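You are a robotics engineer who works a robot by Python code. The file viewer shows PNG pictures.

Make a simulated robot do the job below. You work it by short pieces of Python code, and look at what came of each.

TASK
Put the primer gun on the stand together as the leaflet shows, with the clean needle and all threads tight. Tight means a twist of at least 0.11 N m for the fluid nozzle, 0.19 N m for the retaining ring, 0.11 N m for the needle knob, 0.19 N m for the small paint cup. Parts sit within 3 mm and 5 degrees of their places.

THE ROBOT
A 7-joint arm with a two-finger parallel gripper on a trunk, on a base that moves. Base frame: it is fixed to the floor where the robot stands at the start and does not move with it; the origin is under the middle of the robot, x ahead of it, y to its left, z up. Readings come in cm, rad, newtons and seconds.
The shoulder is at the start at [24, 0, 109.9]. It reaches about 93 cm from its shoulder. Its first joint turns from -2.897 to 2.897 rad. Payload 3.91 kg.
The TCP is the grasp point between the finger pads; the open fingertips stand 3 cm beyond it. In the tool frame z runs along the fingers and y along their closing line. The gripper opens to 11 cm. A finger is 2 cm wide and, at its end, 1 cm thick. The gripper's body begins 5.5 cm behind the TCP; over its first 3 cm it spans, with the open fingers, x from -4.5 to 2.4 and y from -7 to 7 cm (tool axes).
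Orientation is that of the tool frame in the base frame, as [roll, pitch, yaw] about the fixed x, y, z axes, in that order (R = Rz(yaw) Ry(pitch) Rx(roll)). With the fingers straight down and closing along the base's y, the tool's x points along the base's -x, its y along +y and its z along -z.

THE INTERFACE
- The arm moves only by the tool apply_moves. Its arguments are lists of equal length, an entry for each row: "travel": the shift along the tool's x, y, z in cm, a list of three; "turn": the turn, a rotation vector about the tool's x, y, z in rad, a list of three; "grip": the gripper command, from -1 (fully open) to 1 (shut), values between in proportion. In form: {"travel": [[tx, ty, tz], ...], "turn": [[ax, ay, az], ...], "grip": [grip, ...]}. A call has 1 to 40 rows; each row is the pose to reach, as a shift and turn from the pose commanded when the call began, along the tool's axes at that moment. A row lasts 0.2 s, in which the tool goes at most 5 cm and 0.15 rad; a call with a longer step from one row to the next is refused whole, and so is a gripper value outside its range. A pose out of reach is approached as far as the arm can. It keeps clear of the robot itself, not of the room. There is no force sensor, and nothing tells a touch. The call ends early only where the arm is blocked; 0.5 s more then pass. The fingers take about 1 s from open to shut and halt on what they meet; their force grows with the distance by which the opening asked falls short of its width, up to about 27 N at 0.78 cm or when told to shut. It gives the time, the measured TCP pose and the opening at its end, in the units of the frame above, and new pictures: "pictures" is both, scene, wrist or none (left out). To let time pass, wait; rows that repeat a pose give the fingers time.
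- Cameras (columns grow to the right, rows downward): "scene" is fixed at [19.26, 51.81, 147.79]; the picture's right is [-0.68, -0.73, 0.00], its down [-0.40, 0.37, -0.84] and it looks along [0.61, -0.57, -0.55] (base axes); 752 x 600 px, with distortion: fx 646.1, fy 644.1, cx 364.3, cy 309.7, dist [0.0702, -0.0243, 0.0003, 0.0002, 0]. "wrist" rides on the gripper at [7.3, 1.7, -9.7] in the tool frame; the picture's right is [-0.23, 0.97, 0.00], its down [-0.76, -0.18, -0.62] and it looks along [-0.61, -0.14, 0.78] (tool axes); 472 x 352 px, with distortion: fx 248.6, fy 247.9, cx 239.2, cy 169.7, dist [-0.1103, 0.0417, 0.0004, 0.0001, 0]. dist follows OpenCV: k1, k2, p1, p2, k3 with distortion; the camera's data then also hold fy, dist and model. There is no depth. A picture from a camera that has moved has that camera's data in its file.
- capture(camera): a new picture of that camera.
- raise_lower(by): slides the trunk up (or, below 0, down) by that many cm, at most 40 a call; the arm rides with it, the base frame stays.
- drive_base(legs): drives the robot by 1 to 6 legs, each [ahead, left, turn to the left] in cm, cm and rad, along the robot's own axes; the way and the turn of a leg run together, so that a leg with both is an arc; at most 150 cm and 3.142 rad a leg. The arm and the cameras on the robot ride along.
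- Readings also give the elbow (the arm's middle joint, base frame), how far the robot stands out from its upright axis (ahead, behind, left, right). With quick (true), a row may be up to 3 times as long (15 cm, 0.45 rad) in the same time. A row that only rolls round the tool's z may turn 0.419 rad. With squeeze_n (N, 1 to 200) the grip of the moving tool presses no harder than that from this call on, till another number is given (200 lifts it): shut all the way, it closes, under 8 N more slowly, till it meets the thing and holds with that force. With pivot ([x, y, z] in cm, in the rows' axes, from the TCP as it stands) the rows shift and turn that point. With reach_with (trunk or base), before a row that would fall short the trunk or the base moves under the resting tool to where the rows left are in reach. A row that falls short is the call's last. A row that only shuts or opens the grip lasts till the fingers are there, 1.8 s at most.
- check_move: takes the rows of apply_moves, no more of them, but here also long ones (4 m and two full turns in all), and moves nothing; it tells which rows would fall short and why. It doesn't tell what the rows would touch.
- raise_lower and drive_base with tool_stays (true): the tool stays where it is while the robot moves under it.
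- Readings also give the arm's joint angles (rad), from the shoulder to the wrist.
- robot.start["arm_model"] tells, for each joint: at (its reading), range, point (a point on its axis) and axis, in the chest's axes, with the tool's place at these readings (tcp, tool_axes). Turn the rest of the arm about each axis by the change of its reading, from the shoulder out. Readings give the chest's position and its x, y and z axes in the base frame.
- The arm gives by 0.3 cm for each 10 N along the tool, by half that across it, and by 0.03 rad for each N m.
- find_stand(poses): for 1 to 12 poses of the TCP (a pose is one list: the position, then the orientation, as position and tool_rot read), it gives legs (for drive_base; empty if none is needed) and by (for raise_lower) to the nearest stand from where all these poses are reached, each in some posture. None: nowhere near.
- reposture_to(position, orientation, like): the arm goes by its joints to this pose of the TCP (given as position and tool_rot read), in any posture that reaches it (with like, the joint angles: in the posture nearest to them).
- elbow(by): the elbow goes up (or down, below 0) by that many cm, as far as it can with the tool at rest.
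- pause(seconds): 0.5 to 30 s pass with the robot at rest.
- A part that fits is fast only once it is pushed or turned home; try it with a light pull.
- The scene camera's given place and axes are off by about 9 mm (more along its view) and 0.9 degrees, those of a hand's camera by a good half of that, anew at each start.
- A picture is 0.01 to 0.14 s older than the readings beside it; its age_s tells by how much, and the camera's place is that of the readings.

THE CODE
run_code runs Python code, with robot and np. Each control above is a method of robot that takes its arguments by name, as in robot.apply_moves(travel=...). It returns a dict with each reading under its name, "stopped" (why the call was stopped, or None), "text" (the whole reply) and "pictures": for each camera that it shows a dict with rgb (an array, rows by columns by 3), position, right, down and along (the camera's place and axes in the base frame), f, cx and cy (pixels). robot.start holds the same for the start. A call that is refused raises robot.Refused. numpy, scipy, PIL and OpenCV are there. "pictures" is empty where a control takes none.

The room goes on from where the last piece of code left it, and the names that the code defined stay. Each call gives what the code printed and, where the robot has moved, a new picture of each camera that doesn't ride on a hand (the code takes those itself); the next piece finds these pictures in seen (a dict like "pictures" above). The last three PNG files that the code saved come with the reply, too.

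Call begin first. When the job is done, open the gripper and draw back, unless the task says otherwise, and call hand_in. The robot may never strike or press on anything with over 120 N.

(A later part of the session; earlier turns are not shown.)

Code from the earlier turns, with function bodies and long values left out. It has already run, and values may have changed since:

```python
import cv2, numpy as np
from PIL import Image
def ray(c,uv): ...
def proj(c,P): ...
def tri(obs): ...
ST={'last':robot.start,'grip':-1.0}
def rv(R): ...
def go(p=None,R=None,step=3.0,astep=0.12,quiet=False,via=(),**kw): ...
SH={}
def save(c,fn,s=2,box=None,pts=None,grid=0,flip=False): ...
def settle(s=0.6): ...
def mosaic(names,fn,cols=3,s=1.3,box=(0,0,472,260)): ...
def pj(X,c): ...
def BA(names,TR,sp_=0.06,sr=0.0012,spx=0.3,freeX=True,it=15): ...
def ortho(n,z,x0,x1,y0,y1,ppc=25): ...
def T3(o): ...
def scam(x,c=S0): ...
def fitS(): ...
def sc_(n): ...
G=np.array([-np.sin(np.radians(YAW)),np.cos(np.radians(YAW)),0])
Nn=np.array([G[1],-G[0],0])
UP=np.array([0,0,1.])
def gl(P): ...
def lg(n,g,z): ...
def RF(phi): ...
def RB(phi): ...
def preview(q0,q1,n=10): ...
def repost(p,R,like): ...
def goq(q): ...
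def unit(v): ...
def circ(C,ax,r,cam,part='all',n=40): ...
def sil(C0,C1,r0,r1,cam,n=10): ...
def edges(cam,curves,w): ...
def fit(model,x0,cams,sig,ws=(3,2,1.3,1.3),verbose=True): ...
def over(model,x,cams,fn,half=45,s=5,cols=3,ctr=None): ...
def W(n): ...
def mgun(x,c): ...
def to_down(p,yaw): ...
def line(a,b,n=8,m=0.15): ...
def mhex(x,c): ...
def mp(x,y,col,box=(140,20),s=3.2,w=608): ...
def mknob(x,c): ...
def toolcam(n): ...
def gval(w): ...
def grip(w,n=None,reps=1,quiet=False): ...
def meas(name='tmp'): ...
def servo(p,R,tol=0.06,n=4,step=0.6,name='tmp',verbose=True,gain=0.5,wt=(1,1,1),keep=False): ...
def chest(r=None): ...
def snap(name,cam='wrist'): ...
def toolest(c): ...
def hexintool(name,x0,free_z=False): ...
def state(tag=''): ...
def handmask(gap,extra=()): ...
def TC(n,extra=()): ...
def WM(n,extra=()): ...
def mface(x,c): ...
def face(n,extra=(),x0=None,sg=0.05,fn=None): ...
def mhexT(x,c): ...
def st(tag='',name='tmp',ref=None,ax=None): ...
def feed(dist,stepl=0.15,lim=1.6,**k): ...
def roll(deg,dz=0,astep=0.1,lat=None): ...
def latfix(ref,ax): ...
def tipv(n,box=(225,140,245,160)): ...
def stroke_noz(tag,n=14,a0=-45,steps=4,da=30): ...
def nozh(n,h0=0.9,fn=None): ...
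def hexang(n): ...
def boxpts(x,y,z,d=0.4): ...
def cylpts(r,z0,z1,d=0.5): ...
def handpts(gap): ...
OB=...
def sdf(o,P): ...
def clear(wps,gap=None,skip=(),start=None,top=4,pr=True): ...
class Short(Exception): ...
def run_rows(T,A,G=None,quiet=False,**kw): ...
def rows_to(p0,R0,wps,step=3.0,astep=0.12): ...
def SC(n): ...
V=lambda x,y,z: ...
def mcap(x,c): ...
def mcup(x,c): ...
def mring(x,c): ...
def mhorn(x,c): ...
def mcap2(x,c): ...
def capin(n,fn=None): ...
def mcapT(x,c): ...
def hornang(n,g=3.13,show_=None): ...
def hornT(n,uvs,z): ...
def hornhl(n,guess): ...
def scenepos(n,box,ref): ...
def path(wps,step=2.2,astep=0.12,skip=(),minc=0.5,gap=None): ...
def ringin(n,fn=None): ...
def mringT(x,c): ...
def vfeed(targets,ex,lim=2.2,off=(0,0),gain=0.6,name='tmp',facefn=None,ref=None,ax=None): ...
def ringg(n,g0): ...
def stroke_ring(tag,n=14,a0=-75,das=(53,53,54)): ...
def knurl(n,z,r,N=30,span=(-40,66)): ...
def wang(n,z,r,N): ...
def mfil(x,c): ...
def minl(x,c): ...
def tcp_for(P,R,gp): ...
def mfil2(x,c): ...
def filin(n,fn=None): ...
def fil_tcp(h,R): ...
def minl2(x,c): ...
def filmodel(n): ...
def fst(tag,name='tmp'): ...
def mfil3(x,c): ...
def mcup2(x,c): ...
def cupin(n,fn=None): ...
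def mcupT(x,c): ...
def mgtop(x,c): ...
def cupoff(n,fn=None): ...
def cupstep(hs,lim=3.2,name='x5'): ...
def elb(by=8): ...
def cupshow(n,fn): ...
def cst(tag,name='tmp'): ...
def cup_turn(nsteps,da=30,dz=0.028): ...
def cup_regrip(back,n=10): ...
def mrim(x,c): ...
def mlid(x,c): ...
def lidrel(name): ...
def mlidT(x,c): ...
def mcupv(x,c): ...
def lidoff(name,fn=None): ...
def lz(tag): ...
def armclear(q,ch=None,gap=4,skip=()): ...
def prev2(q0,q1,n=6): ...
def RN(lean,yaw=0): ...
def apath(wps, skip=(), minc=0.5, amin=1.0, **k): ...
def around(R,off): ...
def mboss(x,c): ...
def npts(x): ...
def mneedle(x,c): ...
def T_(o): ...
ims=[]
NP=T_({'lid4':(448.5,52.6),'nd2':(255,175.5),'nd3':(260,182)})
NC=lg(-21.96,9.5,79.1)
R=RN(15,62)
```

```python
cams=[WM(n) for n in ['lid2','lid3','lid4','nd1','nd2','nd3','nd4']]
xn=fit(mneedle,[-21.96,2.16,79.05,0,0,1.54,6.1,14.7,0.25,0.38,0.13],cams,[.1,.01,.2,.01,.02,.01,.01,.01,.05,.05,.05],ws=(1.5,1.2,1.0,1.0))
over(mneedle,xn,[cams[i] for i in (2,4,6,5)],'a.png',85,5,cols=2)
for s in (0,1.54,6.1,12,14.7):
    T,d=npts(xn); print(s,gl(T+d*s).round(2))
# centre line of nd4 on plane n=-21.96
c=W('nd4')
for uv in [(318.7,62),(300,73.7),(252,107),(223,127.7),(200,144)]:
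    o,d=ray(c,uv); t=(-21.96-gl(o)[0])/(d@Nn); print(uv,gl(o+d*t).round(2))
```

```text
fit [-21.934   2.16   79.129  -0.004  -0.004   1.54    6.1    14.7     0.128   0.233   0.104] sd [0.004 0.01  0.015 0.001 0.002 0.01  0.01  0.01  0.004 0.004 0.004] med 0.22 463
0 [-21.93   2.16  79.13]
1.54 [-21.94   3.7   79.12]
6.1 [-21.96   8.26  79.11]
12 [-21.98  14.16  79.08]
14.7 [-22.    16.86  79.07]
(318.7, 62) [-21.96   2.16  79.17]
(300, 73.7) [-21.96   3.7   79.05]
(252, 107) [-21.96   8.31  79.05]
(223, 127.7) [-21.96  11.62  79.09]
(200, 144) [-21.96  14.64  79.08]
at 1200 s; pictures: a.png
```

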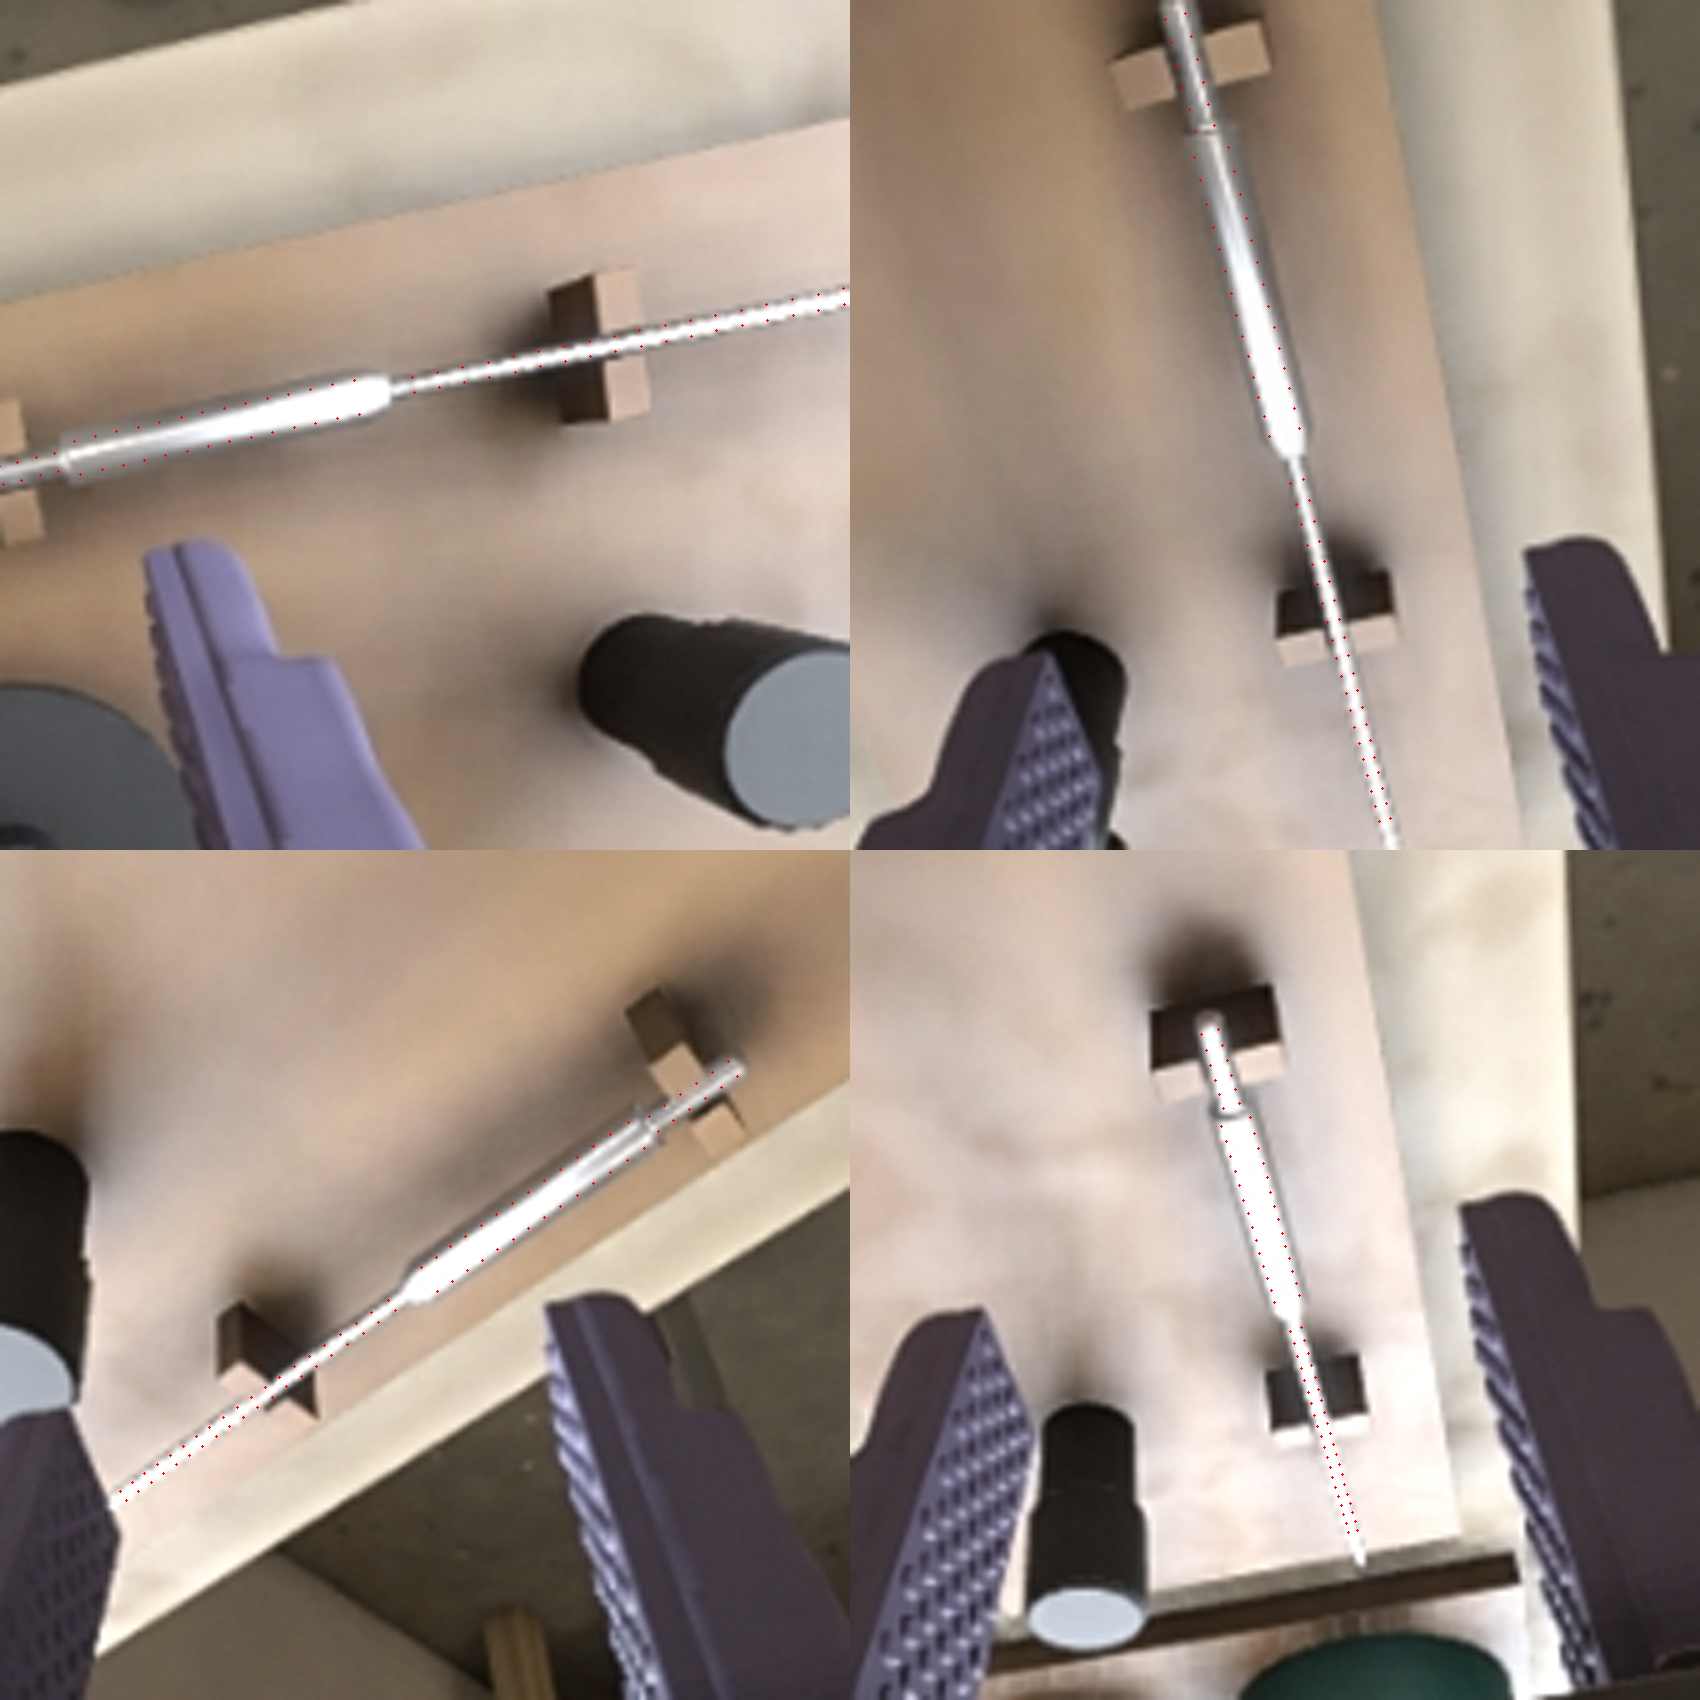

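```python
GPN=V(0,0,2.2); NG=lg(-21.955,5.0,79.09); R30=RN(30)
OB['needle']=('b',(-22.35,-21.55),(2.1,17),(78.7,79.45)); OB['blk1']=('b',(-23,-20.9),(2.6,3.2),(77.5,79.25)); OB['blk2']=('b',(-23,-20.9),(11.2,12),(77.5,79.3))
pg=NG-R30@GPN
apath([(lg(-21,4,90),RN(15,30)),(pg+UP*6,R30)]); grip(2.4,n=20,quiet=True)
apath([(pg+UP*2.5,R30)]); settle(0.7)
print(clear([(pg,R30)],skip=('needle',)))
state('pre'); snap('nd5'); save('nd5','a.png',4,(130,20,350,230),pts=proj(W('nd5'),np.array([lg(-21.96,g,79.09) for g in (2.16,3.7,5,8.3,12,16.87)])))
```

```text
arm (5.4, 'fore-cup') q end [ 1.3   1.54 -1.91  2.5  -1.57  0.94  2.54]
clearance [('fing-knob', 3.08), ('fing-needle', 5.02), ('fing-blk1', 5.12), ('wrist-cup', 5.53)]
at [67.62, 13.68, 87.07] q [1.292, 1.566, -1.887, 2.503, -1.534, 0.932, 2.538] elbow [54.43, -28.54, 111.95]
arm (13.1, 'wr-cup') q end [ 1.27  1.52 -1.99  2.47 -1.64  0.9   2.54]
clearance [('fing-needle', 1.32), ('fing-blk1', 1.78), ('fing-board', 2.82), ('fing-table', 4.4)]
at [67.59, 13.76, 83.54] q [1.274, 1.527, -1.991, 2.47, -1.642, 0.894, 2.538] elbow [55.0, -28.36, 110.62]
clearance [('fing-board', 0.32), ('fing-blk1', 0.51), ('fing-table', 1.9), ('fing-blk2', 4.94)]
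0.3171792609438029
pre p [67.57 13.66 83.6 ] p-cmd(tool,mm) [-0.7 -0.7 -0.8] fk-cmd [-0.5 -0.6 -1.6] rot(mrad) [ 3.5  1.9 -3.8] gap 2.39 chest z 113.51
at 1206 s; pictures: scene, a.png
```

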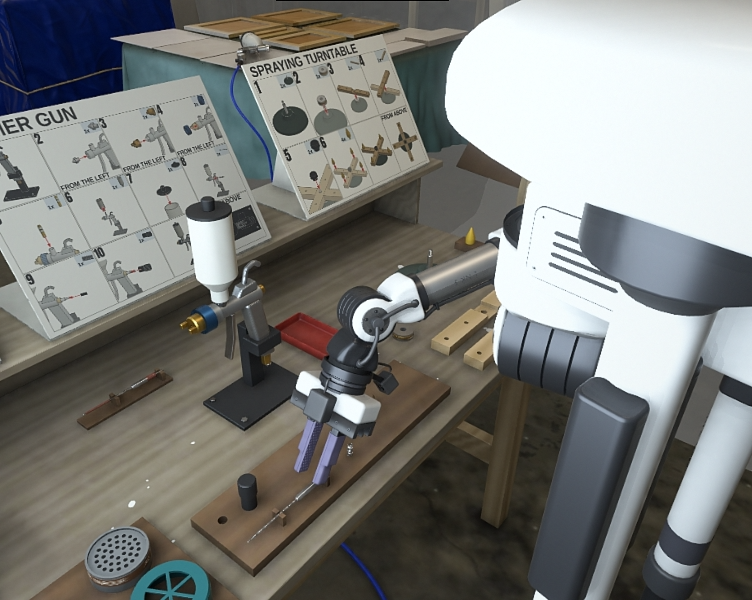

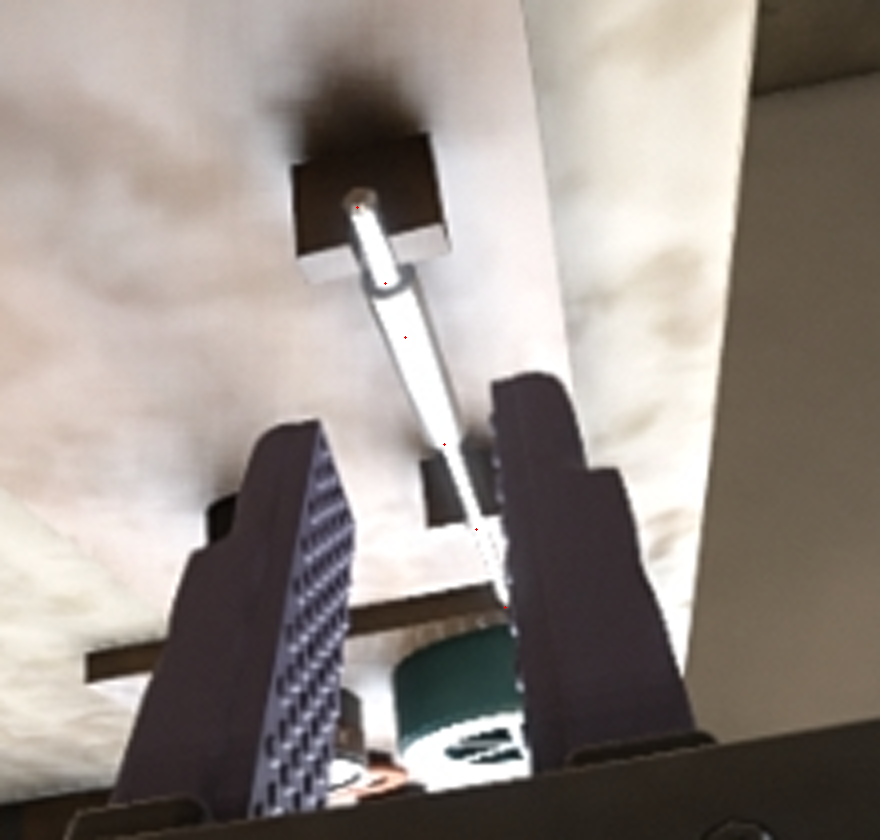

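```python
grip(3.2,quiet=True)
def gperr(name,target,gp):
    c=snap(name); p,R=toolest(c); e=(p+R@gp-target); print(name,'err n,g,z (mm)',(np.array([Nn,G,UP])@e*10).round(1),'rot',(rv(ST['cR'].T@R)*1e3).round(1),'gap',c['gap']); return e
go(pg+UP*0.8,step=0.5,quiet=True); settle(0.6); e=gperr('nd6',NG+UP*0.8,GPN)
go(ST['cp']-0.7*e-UP*0.5,step=0.2,quiet=True); settle(0.6); e=gperr('nd6',NG+UP*0.3,GPN)
go(ST['cp']-0.6*e-UP*0.27,step=0.2,quiet=True); settle(0.6); e=gperr('nd7',NG,GPN)
save('nd7','a.png',5,(160,50,320,220),pts=proj(W('nd7'),np.array([lg(-21.96,g,79.09) for g in (2.16,3.7,5,8.3,12,16.87)])),grid=10)
```

```text
nd6 err n,g,z (mm) [-0.   0.3  0.4] rot [ 4.4  2.4 -3.2] gap 3.25
nd6 err n,g,z (mm) [ 0.2 -0.3  0.1] rot [ 4.   1.4 -2.8] gap 3.25
nd7 err n,g,z (mm) [0.4 0.  0.4] rot [ 4.7  1.4 -3.8] gap 3.25
at 1212 s; pictures: scene, a.png
```

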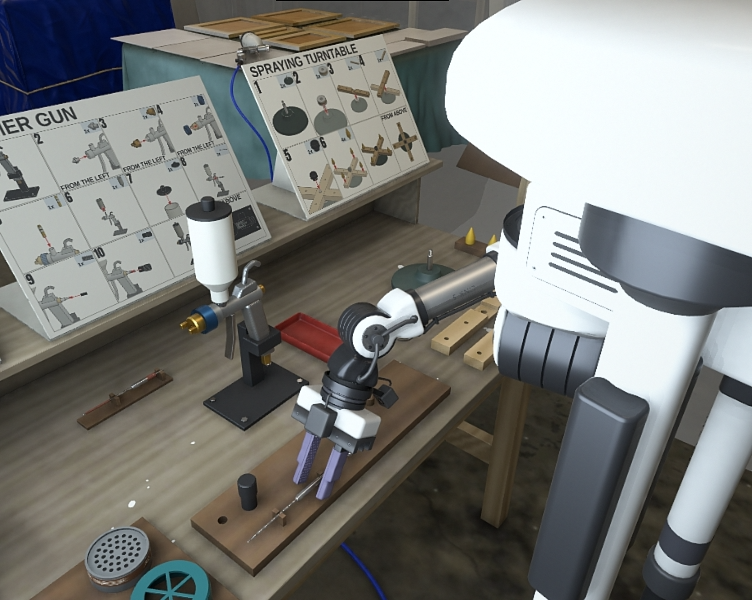

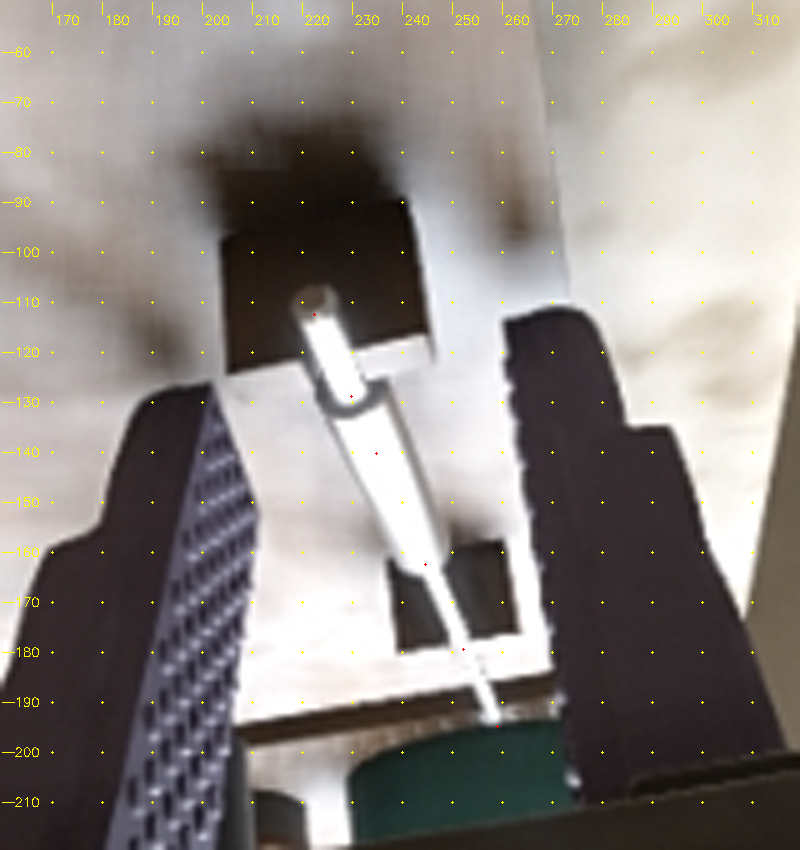

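```python
snap('sc_n1','scene')
go(ST['cp']-0.03*Nn-0.03*UP,quiet=True); settle(0.5); e=gperr('nd7b',NG,GPN)
grip(1.2,n=20,quiet=True); grip(0,n=20,quiet=True); e=gperr('nd8',NG,GPN); snap('sc_n2','scene')
go(ST['cp']+UP*0.8,step=0.1,quiet=True); go(ST['cp']+UP*1.5,step=0.3,quiet=True); settle(0.6); state('lift'); snap('nd9'); snap('sc_n3','scene')
mosaic(['nd7b','nd8','nd9'],'a.png',3,6,(180,85,280,215))
Image.fromarray(np.hstack([save(n,None,5,(230,440,350,560)) for n in ['sc_n1','sc_n2','sc_n3']])).save('b.png')
```

```text
nd7b err n,g,z (mm) [-0.9 -0.5  0.5] rot [ 3.8  1.3 -4.6] gap 3.25
nd8 err n,g,z (mm) [-0.8 -0.7  0.2] rot [ 1.5 -1.7 -1.1] gap 0.68
lift p [67.4  13.65 83.27] p-cmd(tool,mm) [-0.2  0.6  0. ] fk-cmd [-0.   1.  -0.4] rot(mrad) [ 2.  -2.1 -2.1] gap 0.68 chest z 113.52
at 1221 s; pictures: scene, a.png, b.png
```

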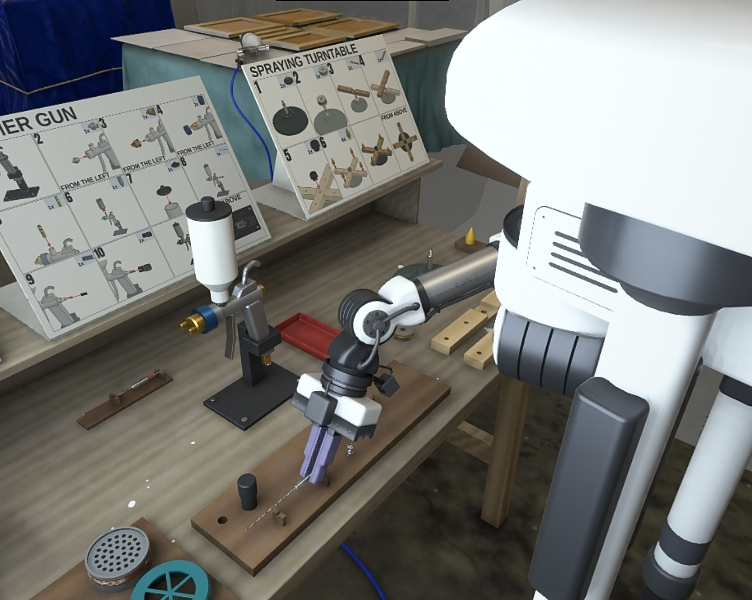

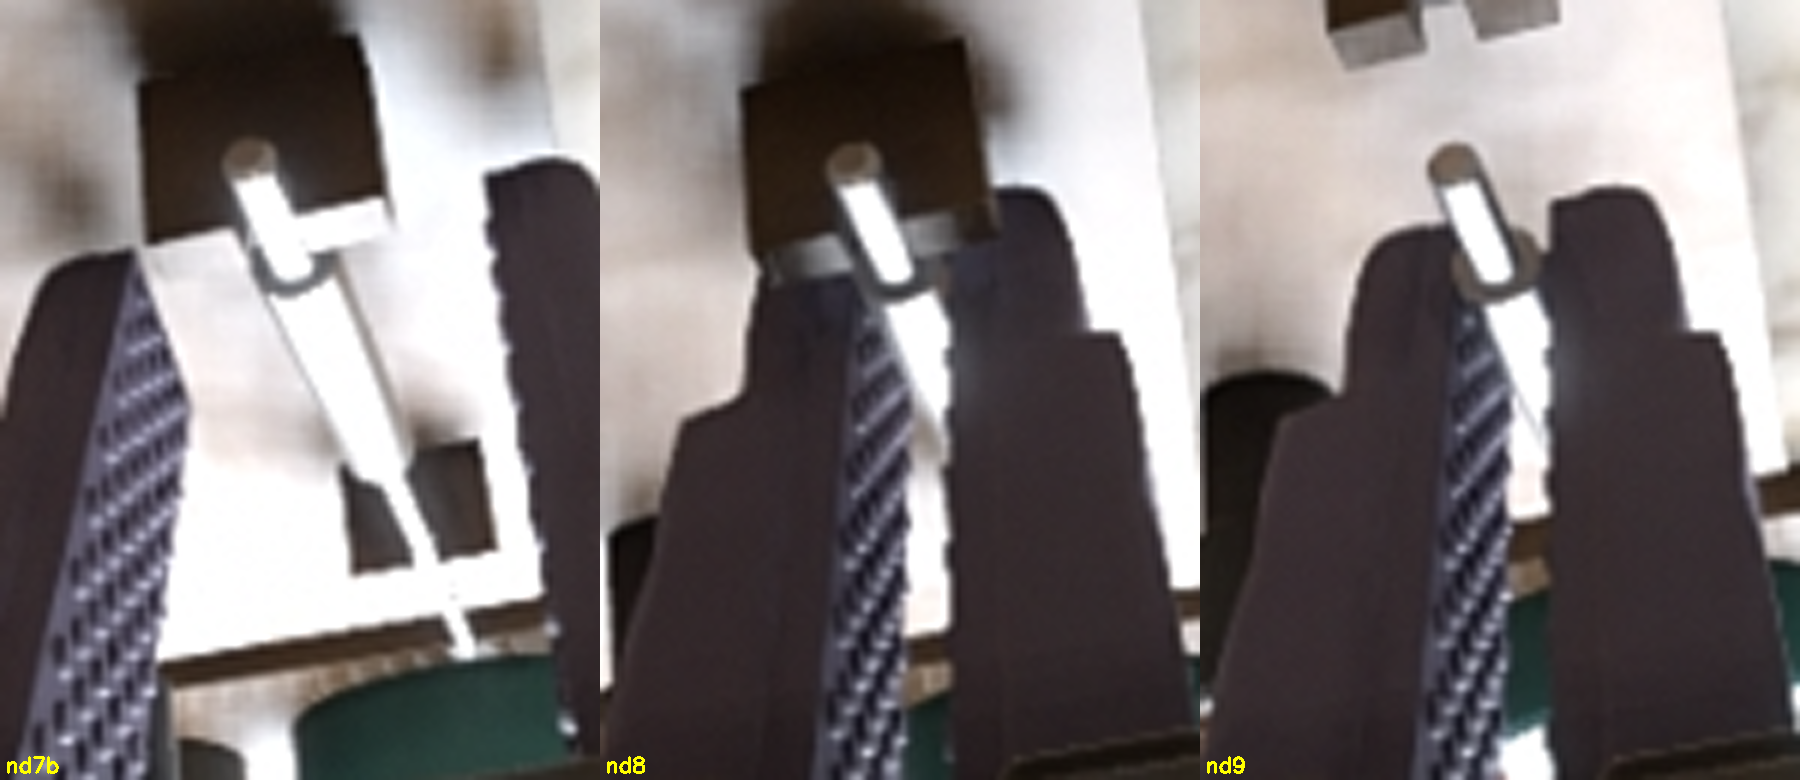

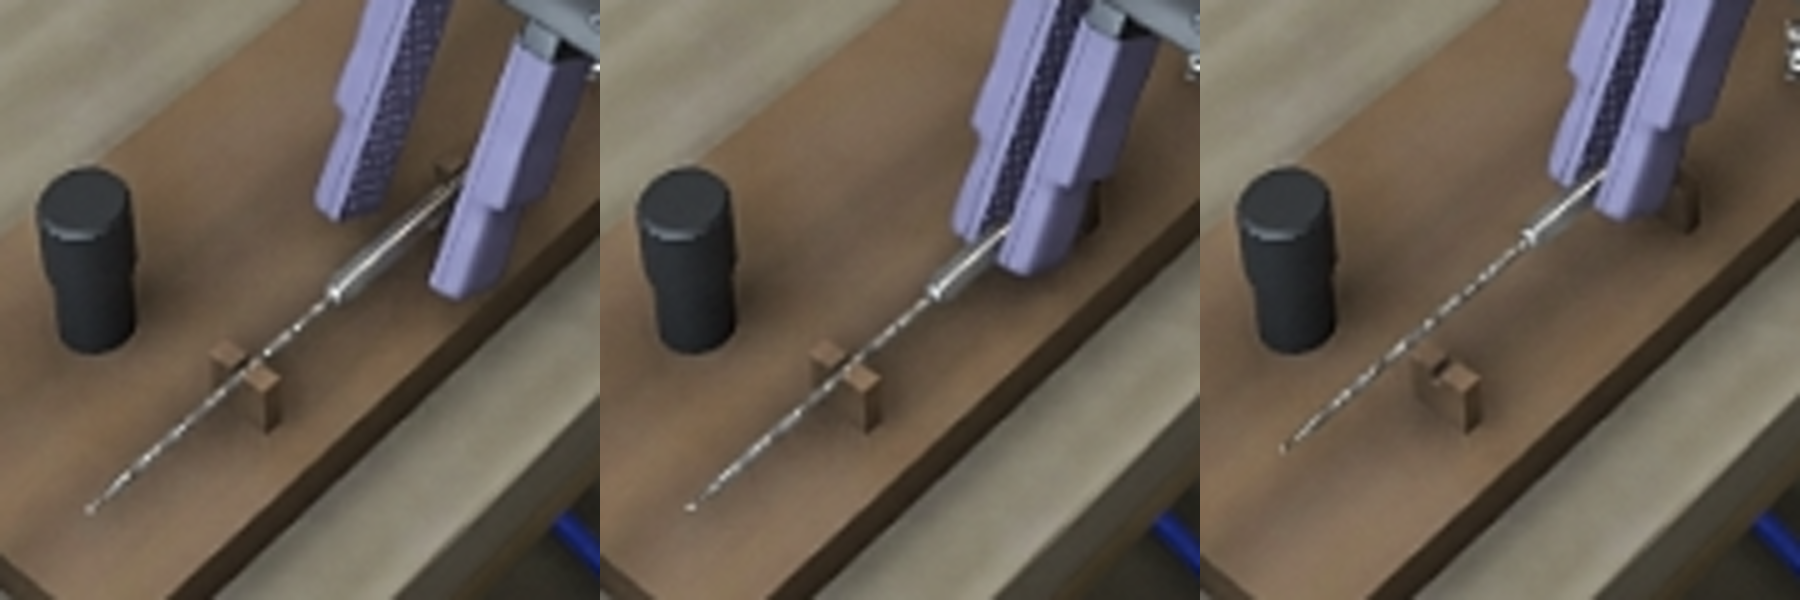

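```python
p,R=toolest(SH['nd8']); NTIP=R.T@(lg(-21.98,16.87,79.07)-p); NTAIL=R.T@(lg(-21.95,2.16,79.07)-p); print(NTIP.round(2),NTAIL.round(2))
NTIP[1]=0;NTAIL[1]=0
def tipview(wn,sn,half=22,s=14,tip=None):
    p,R=toolest(SH[wn]); tip=NTIP if tip is None else tip; d=unit(tip-NTAIL); P=np.array([p+R@(tip-d*k) for k in (0,1,2,4,6,8.6)]); uv=proj(SC(sn),P); u,v=uv[0].astype(int)
    return save(sn,None,s,(u-half+10,v-half-8,u+half+10,v+half-8),pts=uv)
Image.fromarray(np.hstack([tipview('nd8','sc_n2'),tipview('nd9','sc_n3')])).save('a.png')
OB.pop('needle')
BM=lg(0.09,-7.95,96.04)
pp=BM-3*G-R30@NTIP
apath([(ST['cp']+UP*10,R30),(lg(-18,-12,98),R30),(pp-Nn*8,R30),(pp,R30)],step=2.2); settle(0.8)
snap('nd10'); snap('sc_n4','scene'); p,R=toolest(SH['nd10']); print(gl(p+R@NTIP).round(2),gl(p+R@NTAIL).round(2))
Image.fromarray(tipview('nd10','sc_n4',45,9)).save('b.png'); save('nd10','c.png',2)
```

```text
[-10.3   -0.06   8.22] [ 2.42 -0.08  0.85]
arm (13.1, 'wr-cup') q end [ 1.15  1.61 -1.55  1.4  -1.02  1.54  1.67]
clearance [('fing-blk1', 2.7), ('fing-board', 4.02), ('fing-table', 5.6), ('fing-knob', 5.74)]
at [93.33, -10.68, 98.15] q [1.15, 1.614, -1.56, 1.4, -1.007, 1.532, 1.669] elbow [59.0, -26.55, 115.21]
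[  0.1  -10.86  96.17] [  0.08 -25.57  96.16]
at 1228 s; pictures: scene, a.png, b.png, c.png
```

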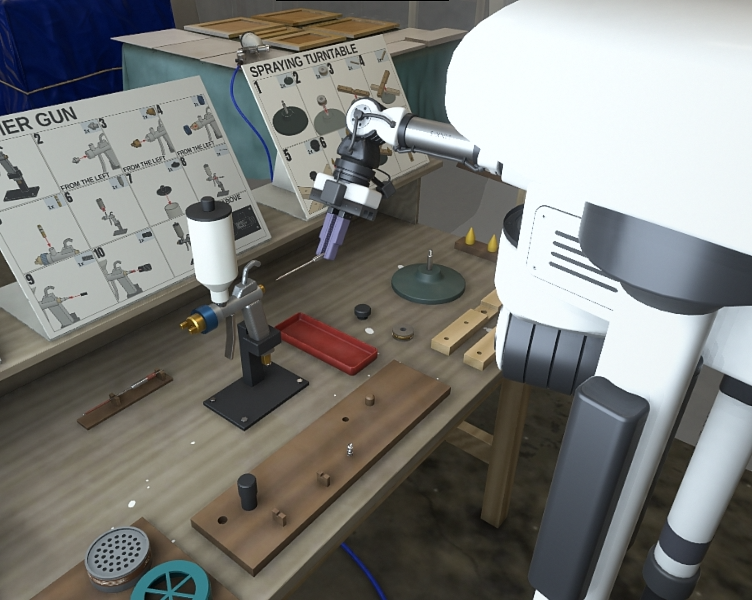

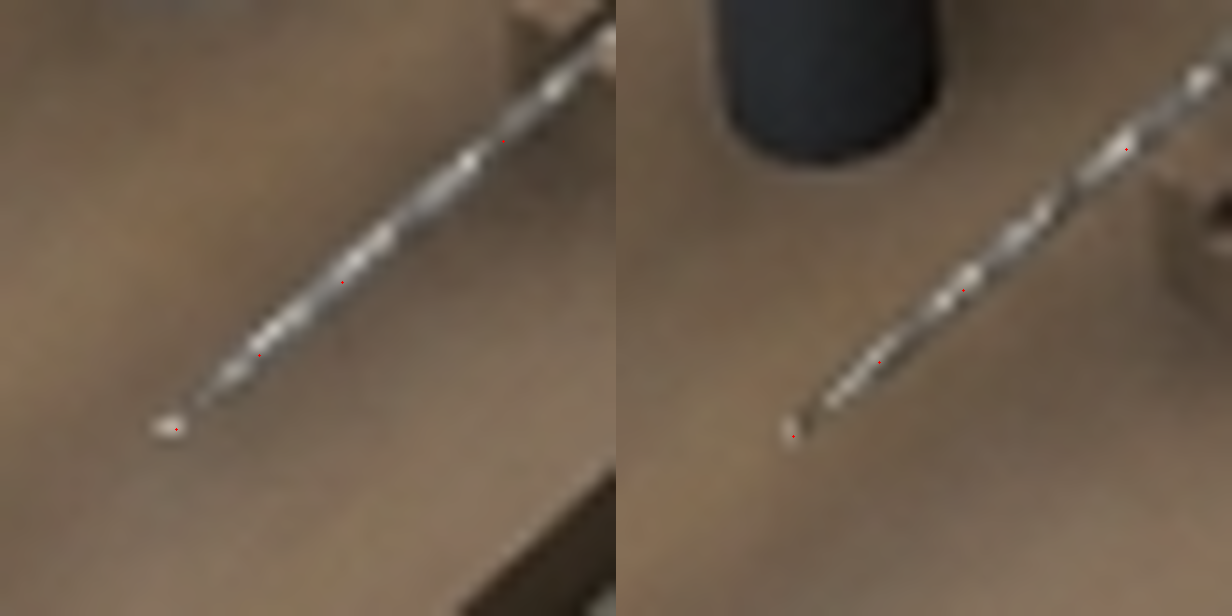

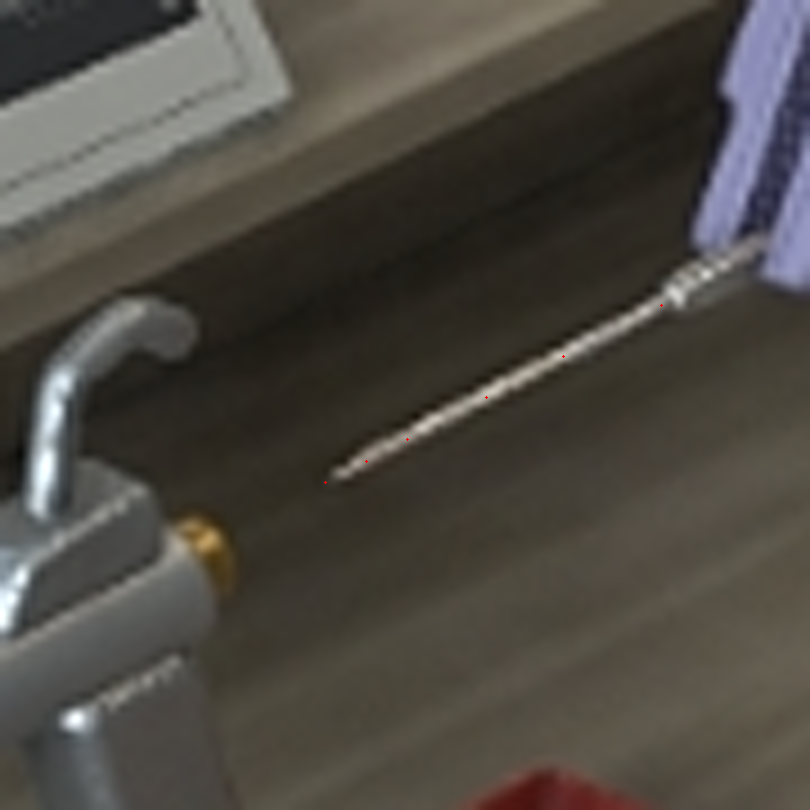

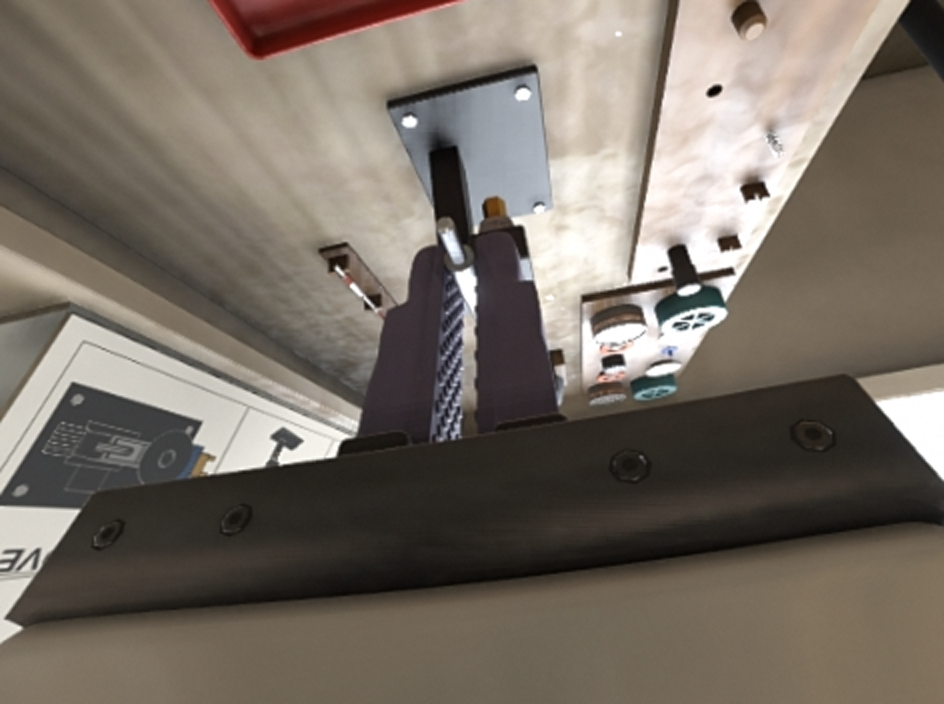

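```python
NGZ=np.array([Nn,G,UP])
TAILT=SH['nd10']['rgb'][103:135,214:236].astype(np.float32).mean(2)
def tailpx(c):
    im=c['rgb'].astype(np.float32); 
    # brightest-weighted centre of the tail
    g=im[100:135,212:238].min(2); w=np.clip(g-170,0,None); 
    if w.sum()==0: return V(0,0,0)[:2]
    yy,xx=np.mgrid[100:135,212:238]; return np.array([(w*xx).sum(),(w*yy).sum()])/w.sum()
def nst(tag,name='tmp'):
    c=snap(name); p,R=toolest(c); tip=p+R@NTIP; tl=p+R@NTAIL; et=NGZ@(tip-BM); el=NGZ@(tl-BM); dv=NGZ@(p-ST['cp'])*10
    print(f"{tag} tip {et.round(2)} tail {el.round(2)} dev {dv.round(1)} rot {(rv(ST['cR'].T@R)*1e3).round(1)} gap {c['gap']} px {tailpx(c).round(1)}"); return et,el,dv
et,el,dv=nst('a')
def nstep(dg,gain=0.6,e=None,step=0.4):
    go(ST['cp']+G*dg-gain*(e[0]*Nn+e[2]*UP),step=step,quiet=True); settle(0.5); return nst('n')
et,el,dv=nstep(1.8,e=et); et,el,dv=nstep(0.7,e=et); et,el,dv=nstep(0.3,e=et)
snap('nd11'); snap('sc_n5','scene'); Image.fromarray(tipview('nd11','sc_n5',30,14)).save('b.png')
```

```text
a tip [ 0.01 -2.91  0.13] tail [ -0.01 -17.62   0.12] dev [-0.2  0.8  1. ] rot [ 3.2 -2.5  0. ] gap 0.68 px [224.7 120.9]
n tip [ 0.08 -1.21 -0.2 ] tail [  0.08 -15.92  -0.2 ] dev [ 0.8 -0.1 -1.4] rot [ 2.4 -1.6 -1. ] gap 0.68 px [223.6 117.1]
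n tip [-0.01 -0.43  0.02] tail [ -0.02 -15.14   0.03] dev [ 0.4  0.7 -0.4] rot [ 2.5 -1.4 -1. ] gap 0.68 px [225.8 122.5]
n tip [ 0.01 -0.23 -0.01] tail [ -0.01 -14.94  -0.01] dev [ 0.4 -0.3 -0.6] rot [ 3.2 -1.8 -0.7] gap 0.68 px [225.1 120.2]
at 1232 s; pictures: scene, b.png
```

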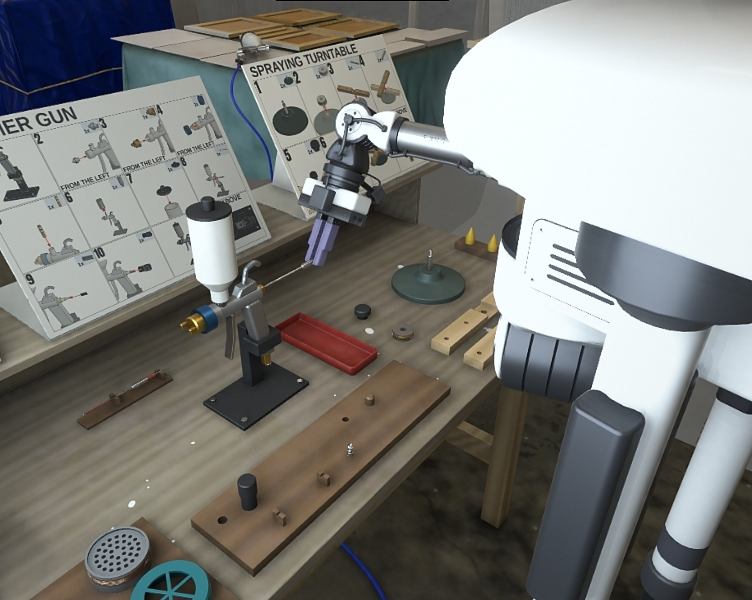

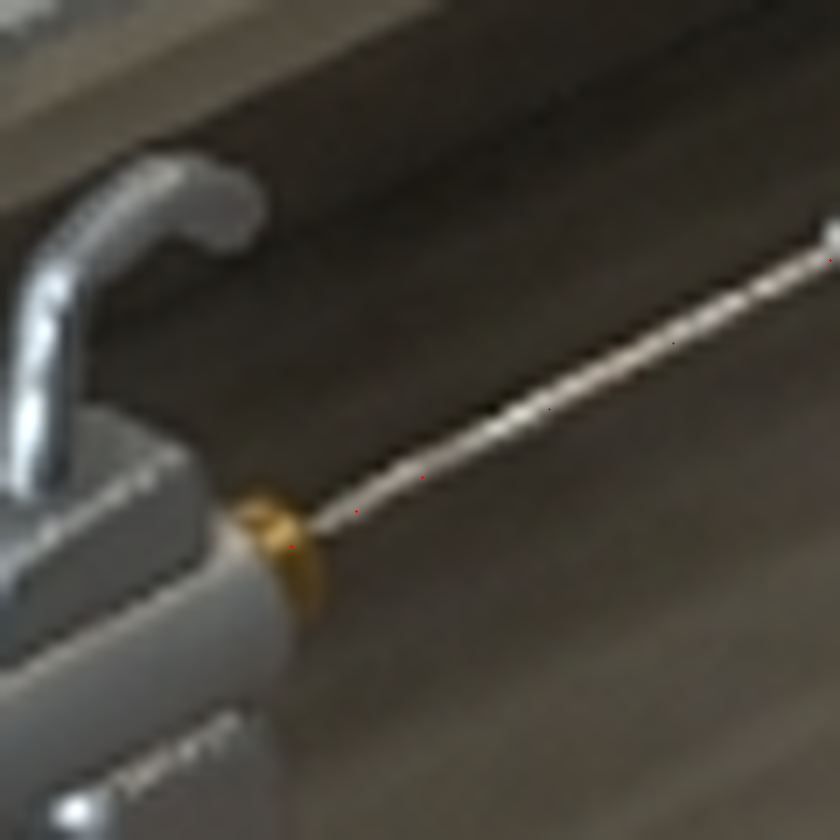

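```python
for i in range(10):
    et,el,dv=nstep(0.25,gain=0.4,e=et,step=0.15)
    if dv[1]<-1.6: break
snap('nd12'); snap('sc_n6','scene'); Image.fromarray(tipview('nd12','sc_n6',40,10)).save('b.png'); mosaic(['nd11','nd12'],'a.png',2,6,(180,85,280,215))
```

```text
n tip [-0.05  0.07  0.  ] tail [ -0.05 -14.64   0.01] dev [-0.1  0.1 -0.5] rot [ 2.4 -1.4 -1.2] gap 0.68 px [225.4 119.6]
n tip [-0.03  0.32 -0.02] tail [ -0.04 -14.39  -0.01] dev [-0.1  0.2 -0.6] rot [ 2.9 -1.  -0.8] gap 0.68 px [225.8 122.3]
n tip [-0.02  0.56 -0.08] tail [ -0.03 -14.15  -0.06] dev [-0.1  0.1 -1.3] rot [ 1.7 -0.8 -0.8] gap 0.68 px [226.9 123.3]
n tip [-0.    0.8  -0.05] tail [ -0.02 -13.91  -0.04] dev [-0.1  0.  -1.4] rot [ 2.7 -1.6 -0. ] gap 0.68 px [228.3 125.8]
n tip [0.05 1.09 0.04] tail [  0.03 -13.62   0.04] dev [ 0.4  0.4 -0.7] rot [ 3.8 -1.5 -0.2] gap 0.68 px [228.1 125.3]
n tip [-0.01  1.34  0.07] tail [ -0.03 -13.37   0.08] dev [-0.   0.3 -0.2] rot [ 3.6 -1.3 -0.1] gap 0.68 px [227.8 125.2]
n tip [-0.11  1.61  0.02] tail [ -0.12 -13.1    0.01] dev [-0.9  0.5 -0.5] rot [ 2.7 -2.4 -1. ] gap 0.68 px [227.5 126.1]
n tip [-0.02  1.85  0.01] tail [ -0.01 -12.86   0.  ] dev [-0.3  0.5 -0.5] rot [ 2.6 -2.1 -1.9] gap 0.68 px [227.  123.2]
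n tip [-0.02  2.04 -0.02] tail [ -0.02 -12.67  -0.02] dev [-0.4 -0.2 -0.8] rot [ 2.  -2.1 -1.1] gap 0.68 px [227.1 124.9]
n tip [ 0.03  2.41 -0.02] tail [  0.02 -12.3   -0.04] dev [-0.1  1.  -0.9] rot [ 3.  -2.9 -1.2] gap 0.68 px [227.2 123.8]
at 1245 s; pictures: scene, b.png, a.png
```

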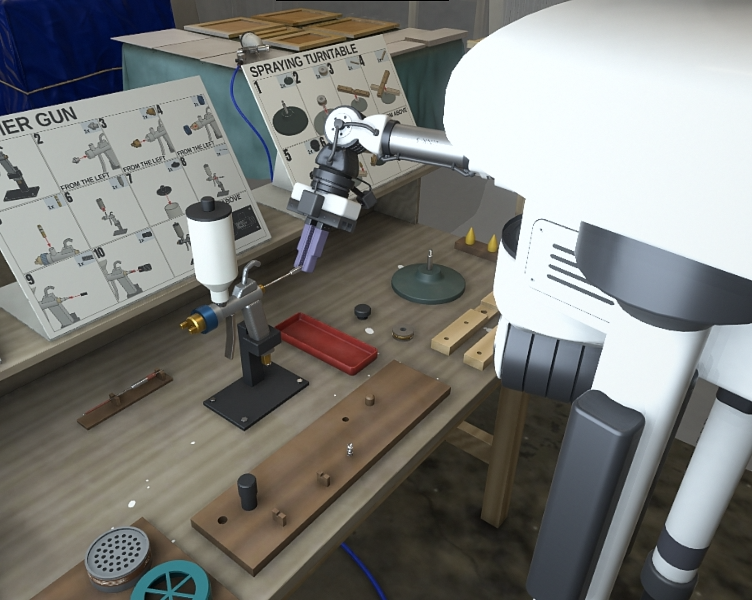

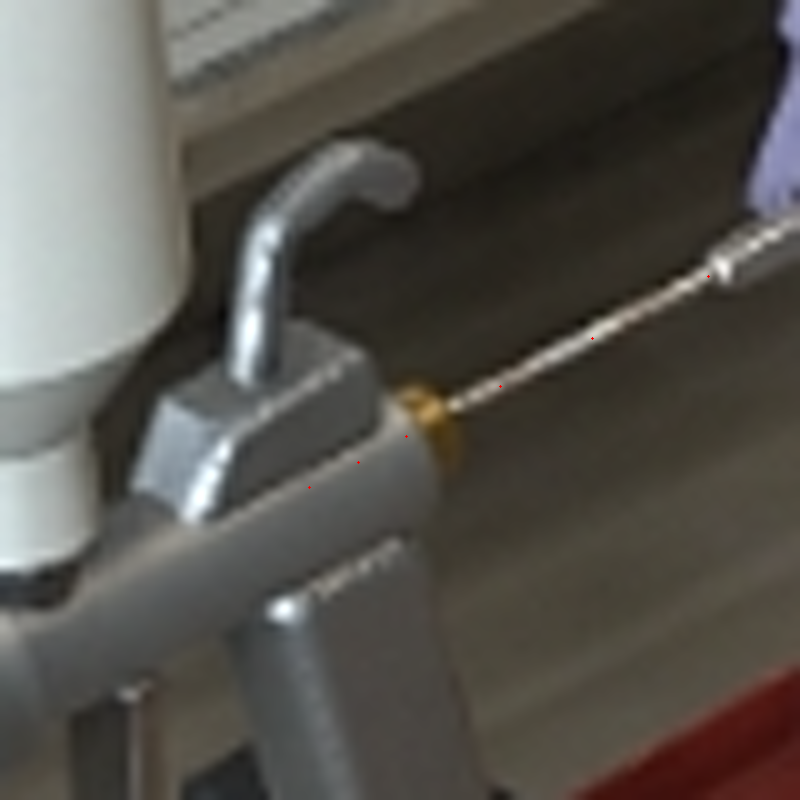

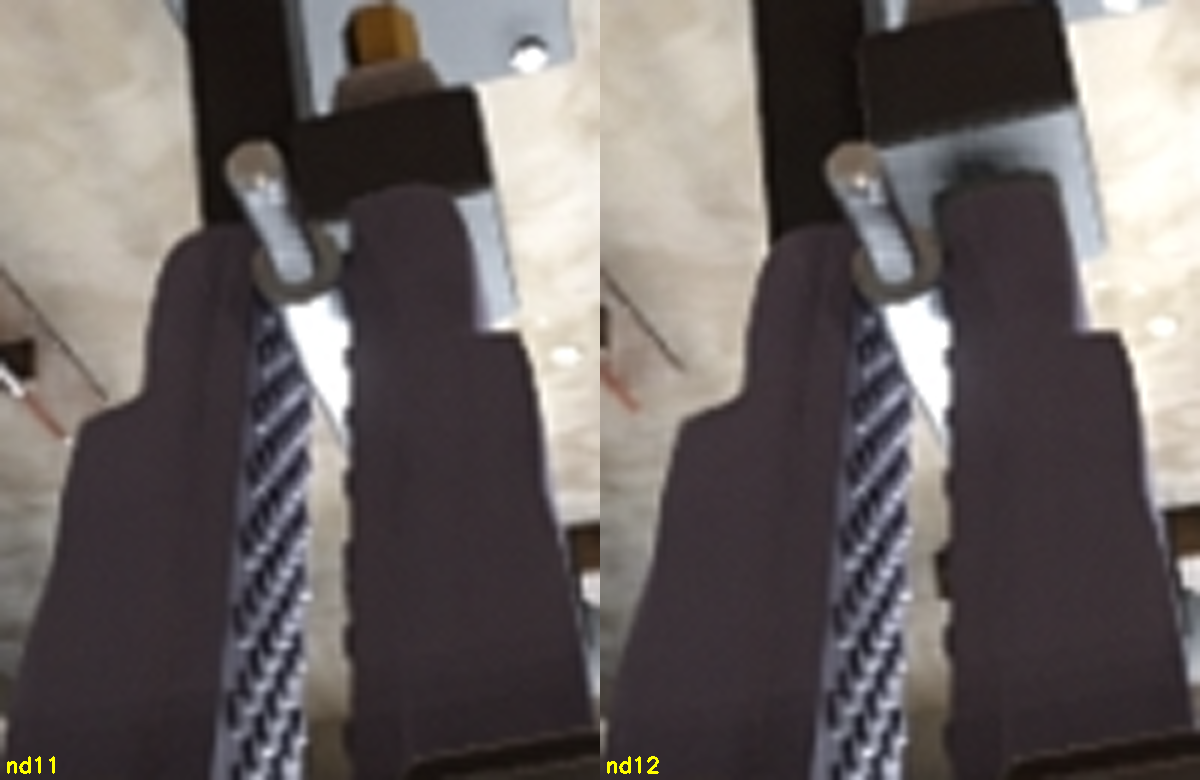

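```python
while el[1]<-4.55:
    et,el,dv=nstep(min(0.5,-4.45-el[1]),gain=0.4,e=(et+el)/2,step=0.2)
    if dv[1]<-1.8: print('resist'); break
snap('nd13'); snap('sc_n7','scene'); save('sc_n7','b.png',7,(180,230,320,350)); mosaic(['nd12','nd13'],'a.png',2,6,(180,85,280,215))
```

```text
n tip [-0.04  2.82 -0.11] tail [ -0.05 -11.89  -0.1 ] dev [-0.7  0.2 -1.7] rot [ 2.6 -1.1 -0.8] gap 0.68 px [224.8 118.2]
n tip [-0.02  3.28  0.07] tail [ -0.03 -11.43   0.07] dev [-0.7 -0.3 -0.5] rot [ 2.6 -2.2 -1.1] gap 0.68 px [225.9 119.5]
n tip [0.05 3.67 0.09] tail [  0.04 -11.04   0.1 ] dev [-0.1 -1.3  0.1] rot [ 3.3 -1.2 -0.8] gap 0.68 px [223. 115.]
n tip [0.01 4.37 0.  ] tail [  0.01 -10.34   0.01] dev [-0.2  0.6 -0.4] rot [ 2.3 -1.5 -1.7] gap 0.68 px [223. 115.]
n tip [-0.02  4.78  0.03] tail [-0.02 -9.93  0.04] dev [-0.5 -0.2 -0.1] rot [ 2.1 -1.1 -1.7] gap 0.68 px [223. 115.]
n tip [ 0.01  5.24 -0.02] tail [ 0.   -9.47 -0.02] dev [-0.3 -0.7 -0.5] rot [ 3.3 -1.8 -1.6] gap 0.68 px [223. 115.]
n tip [ 0.02  5.87 -0.05] tail [ 0.02 -8.84 -0.06] dev [-0.2  0.6 -1. ] rot [ 2.6 -1.8 -1.1] gap 0.68 px [218.1 117.8]
n tip [-0.    6.38 -0.01] tail [-0.   -8.33 -0.  ] dev [-0.3  0.8 -0.7] rot [ 2.6 -1.  -1.6] gap 0.68 px [216.6 120.5]
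n tip [ 0.04  6.82 -0.06] tail [ 0.06 -7.89 -0.01] dev [ 0.4  0.2 -0.9] rot [ 1.   1.6 -2.2] gap 0.68 px [216.3 119.1]
n tip [-0.02  7.41  0.03] tail [-0.02 -7.3   0.05] dev [-0.3  1.1 -0.4] rot [ 2.5 -0.4 -1.4] gap 0.68 px [215.7 117.8]
n tip [0.06 7.73 0.01] tail [ 0.06 -6.98  0.02] dev [ 0.5 -0.8 -0.5] rot [ 1.9 -1.6 -1.8] gap 0.68 px [216.8 116.1]
n tip [0.09 8.36 0.02] tail [ 0.09 -6.35  0.03] dev [ 1.   0.5 -0.4] rot [ 2.9 -1.  -1.6] gap 0.68 px [217.2 113.1]
n tip [-0.02  8.75  0.  ] tail [-0.03 -5.96 -0.01] dev [ 0.2 -0.5 -0.6] rot [ 3.  -2.1 -1. ] gap 0.68 px [216.7 111.8]
n tip [ 0.05  9.21 -0.04] tail [ 0.02 -5.5  -0.03] dev [ 0.6 -0.9 -0.9] rot [ 4.1 -1.1 -0.1] gap 0.68 px [216.1 111.3]
n tip [ 0.02  9.84 -0.08] tail [ 0.04 -4.87 -0.08] dev [ 0.8  0.3 -1.5] rot [ 2.3 -1.6 -2.2] gap 0.68 px [216.4 110.5]
n tip [-0.04 10.23 -0.09] tail [-0.04 -4.48 -0.07] dev [ 0.2  0.  -1.7] rot [ 2.3 -0.5 -1.3] gap 0.68 px [215.7 110.5]
at 1267 s; pictures: scene, b.png, a.png
```

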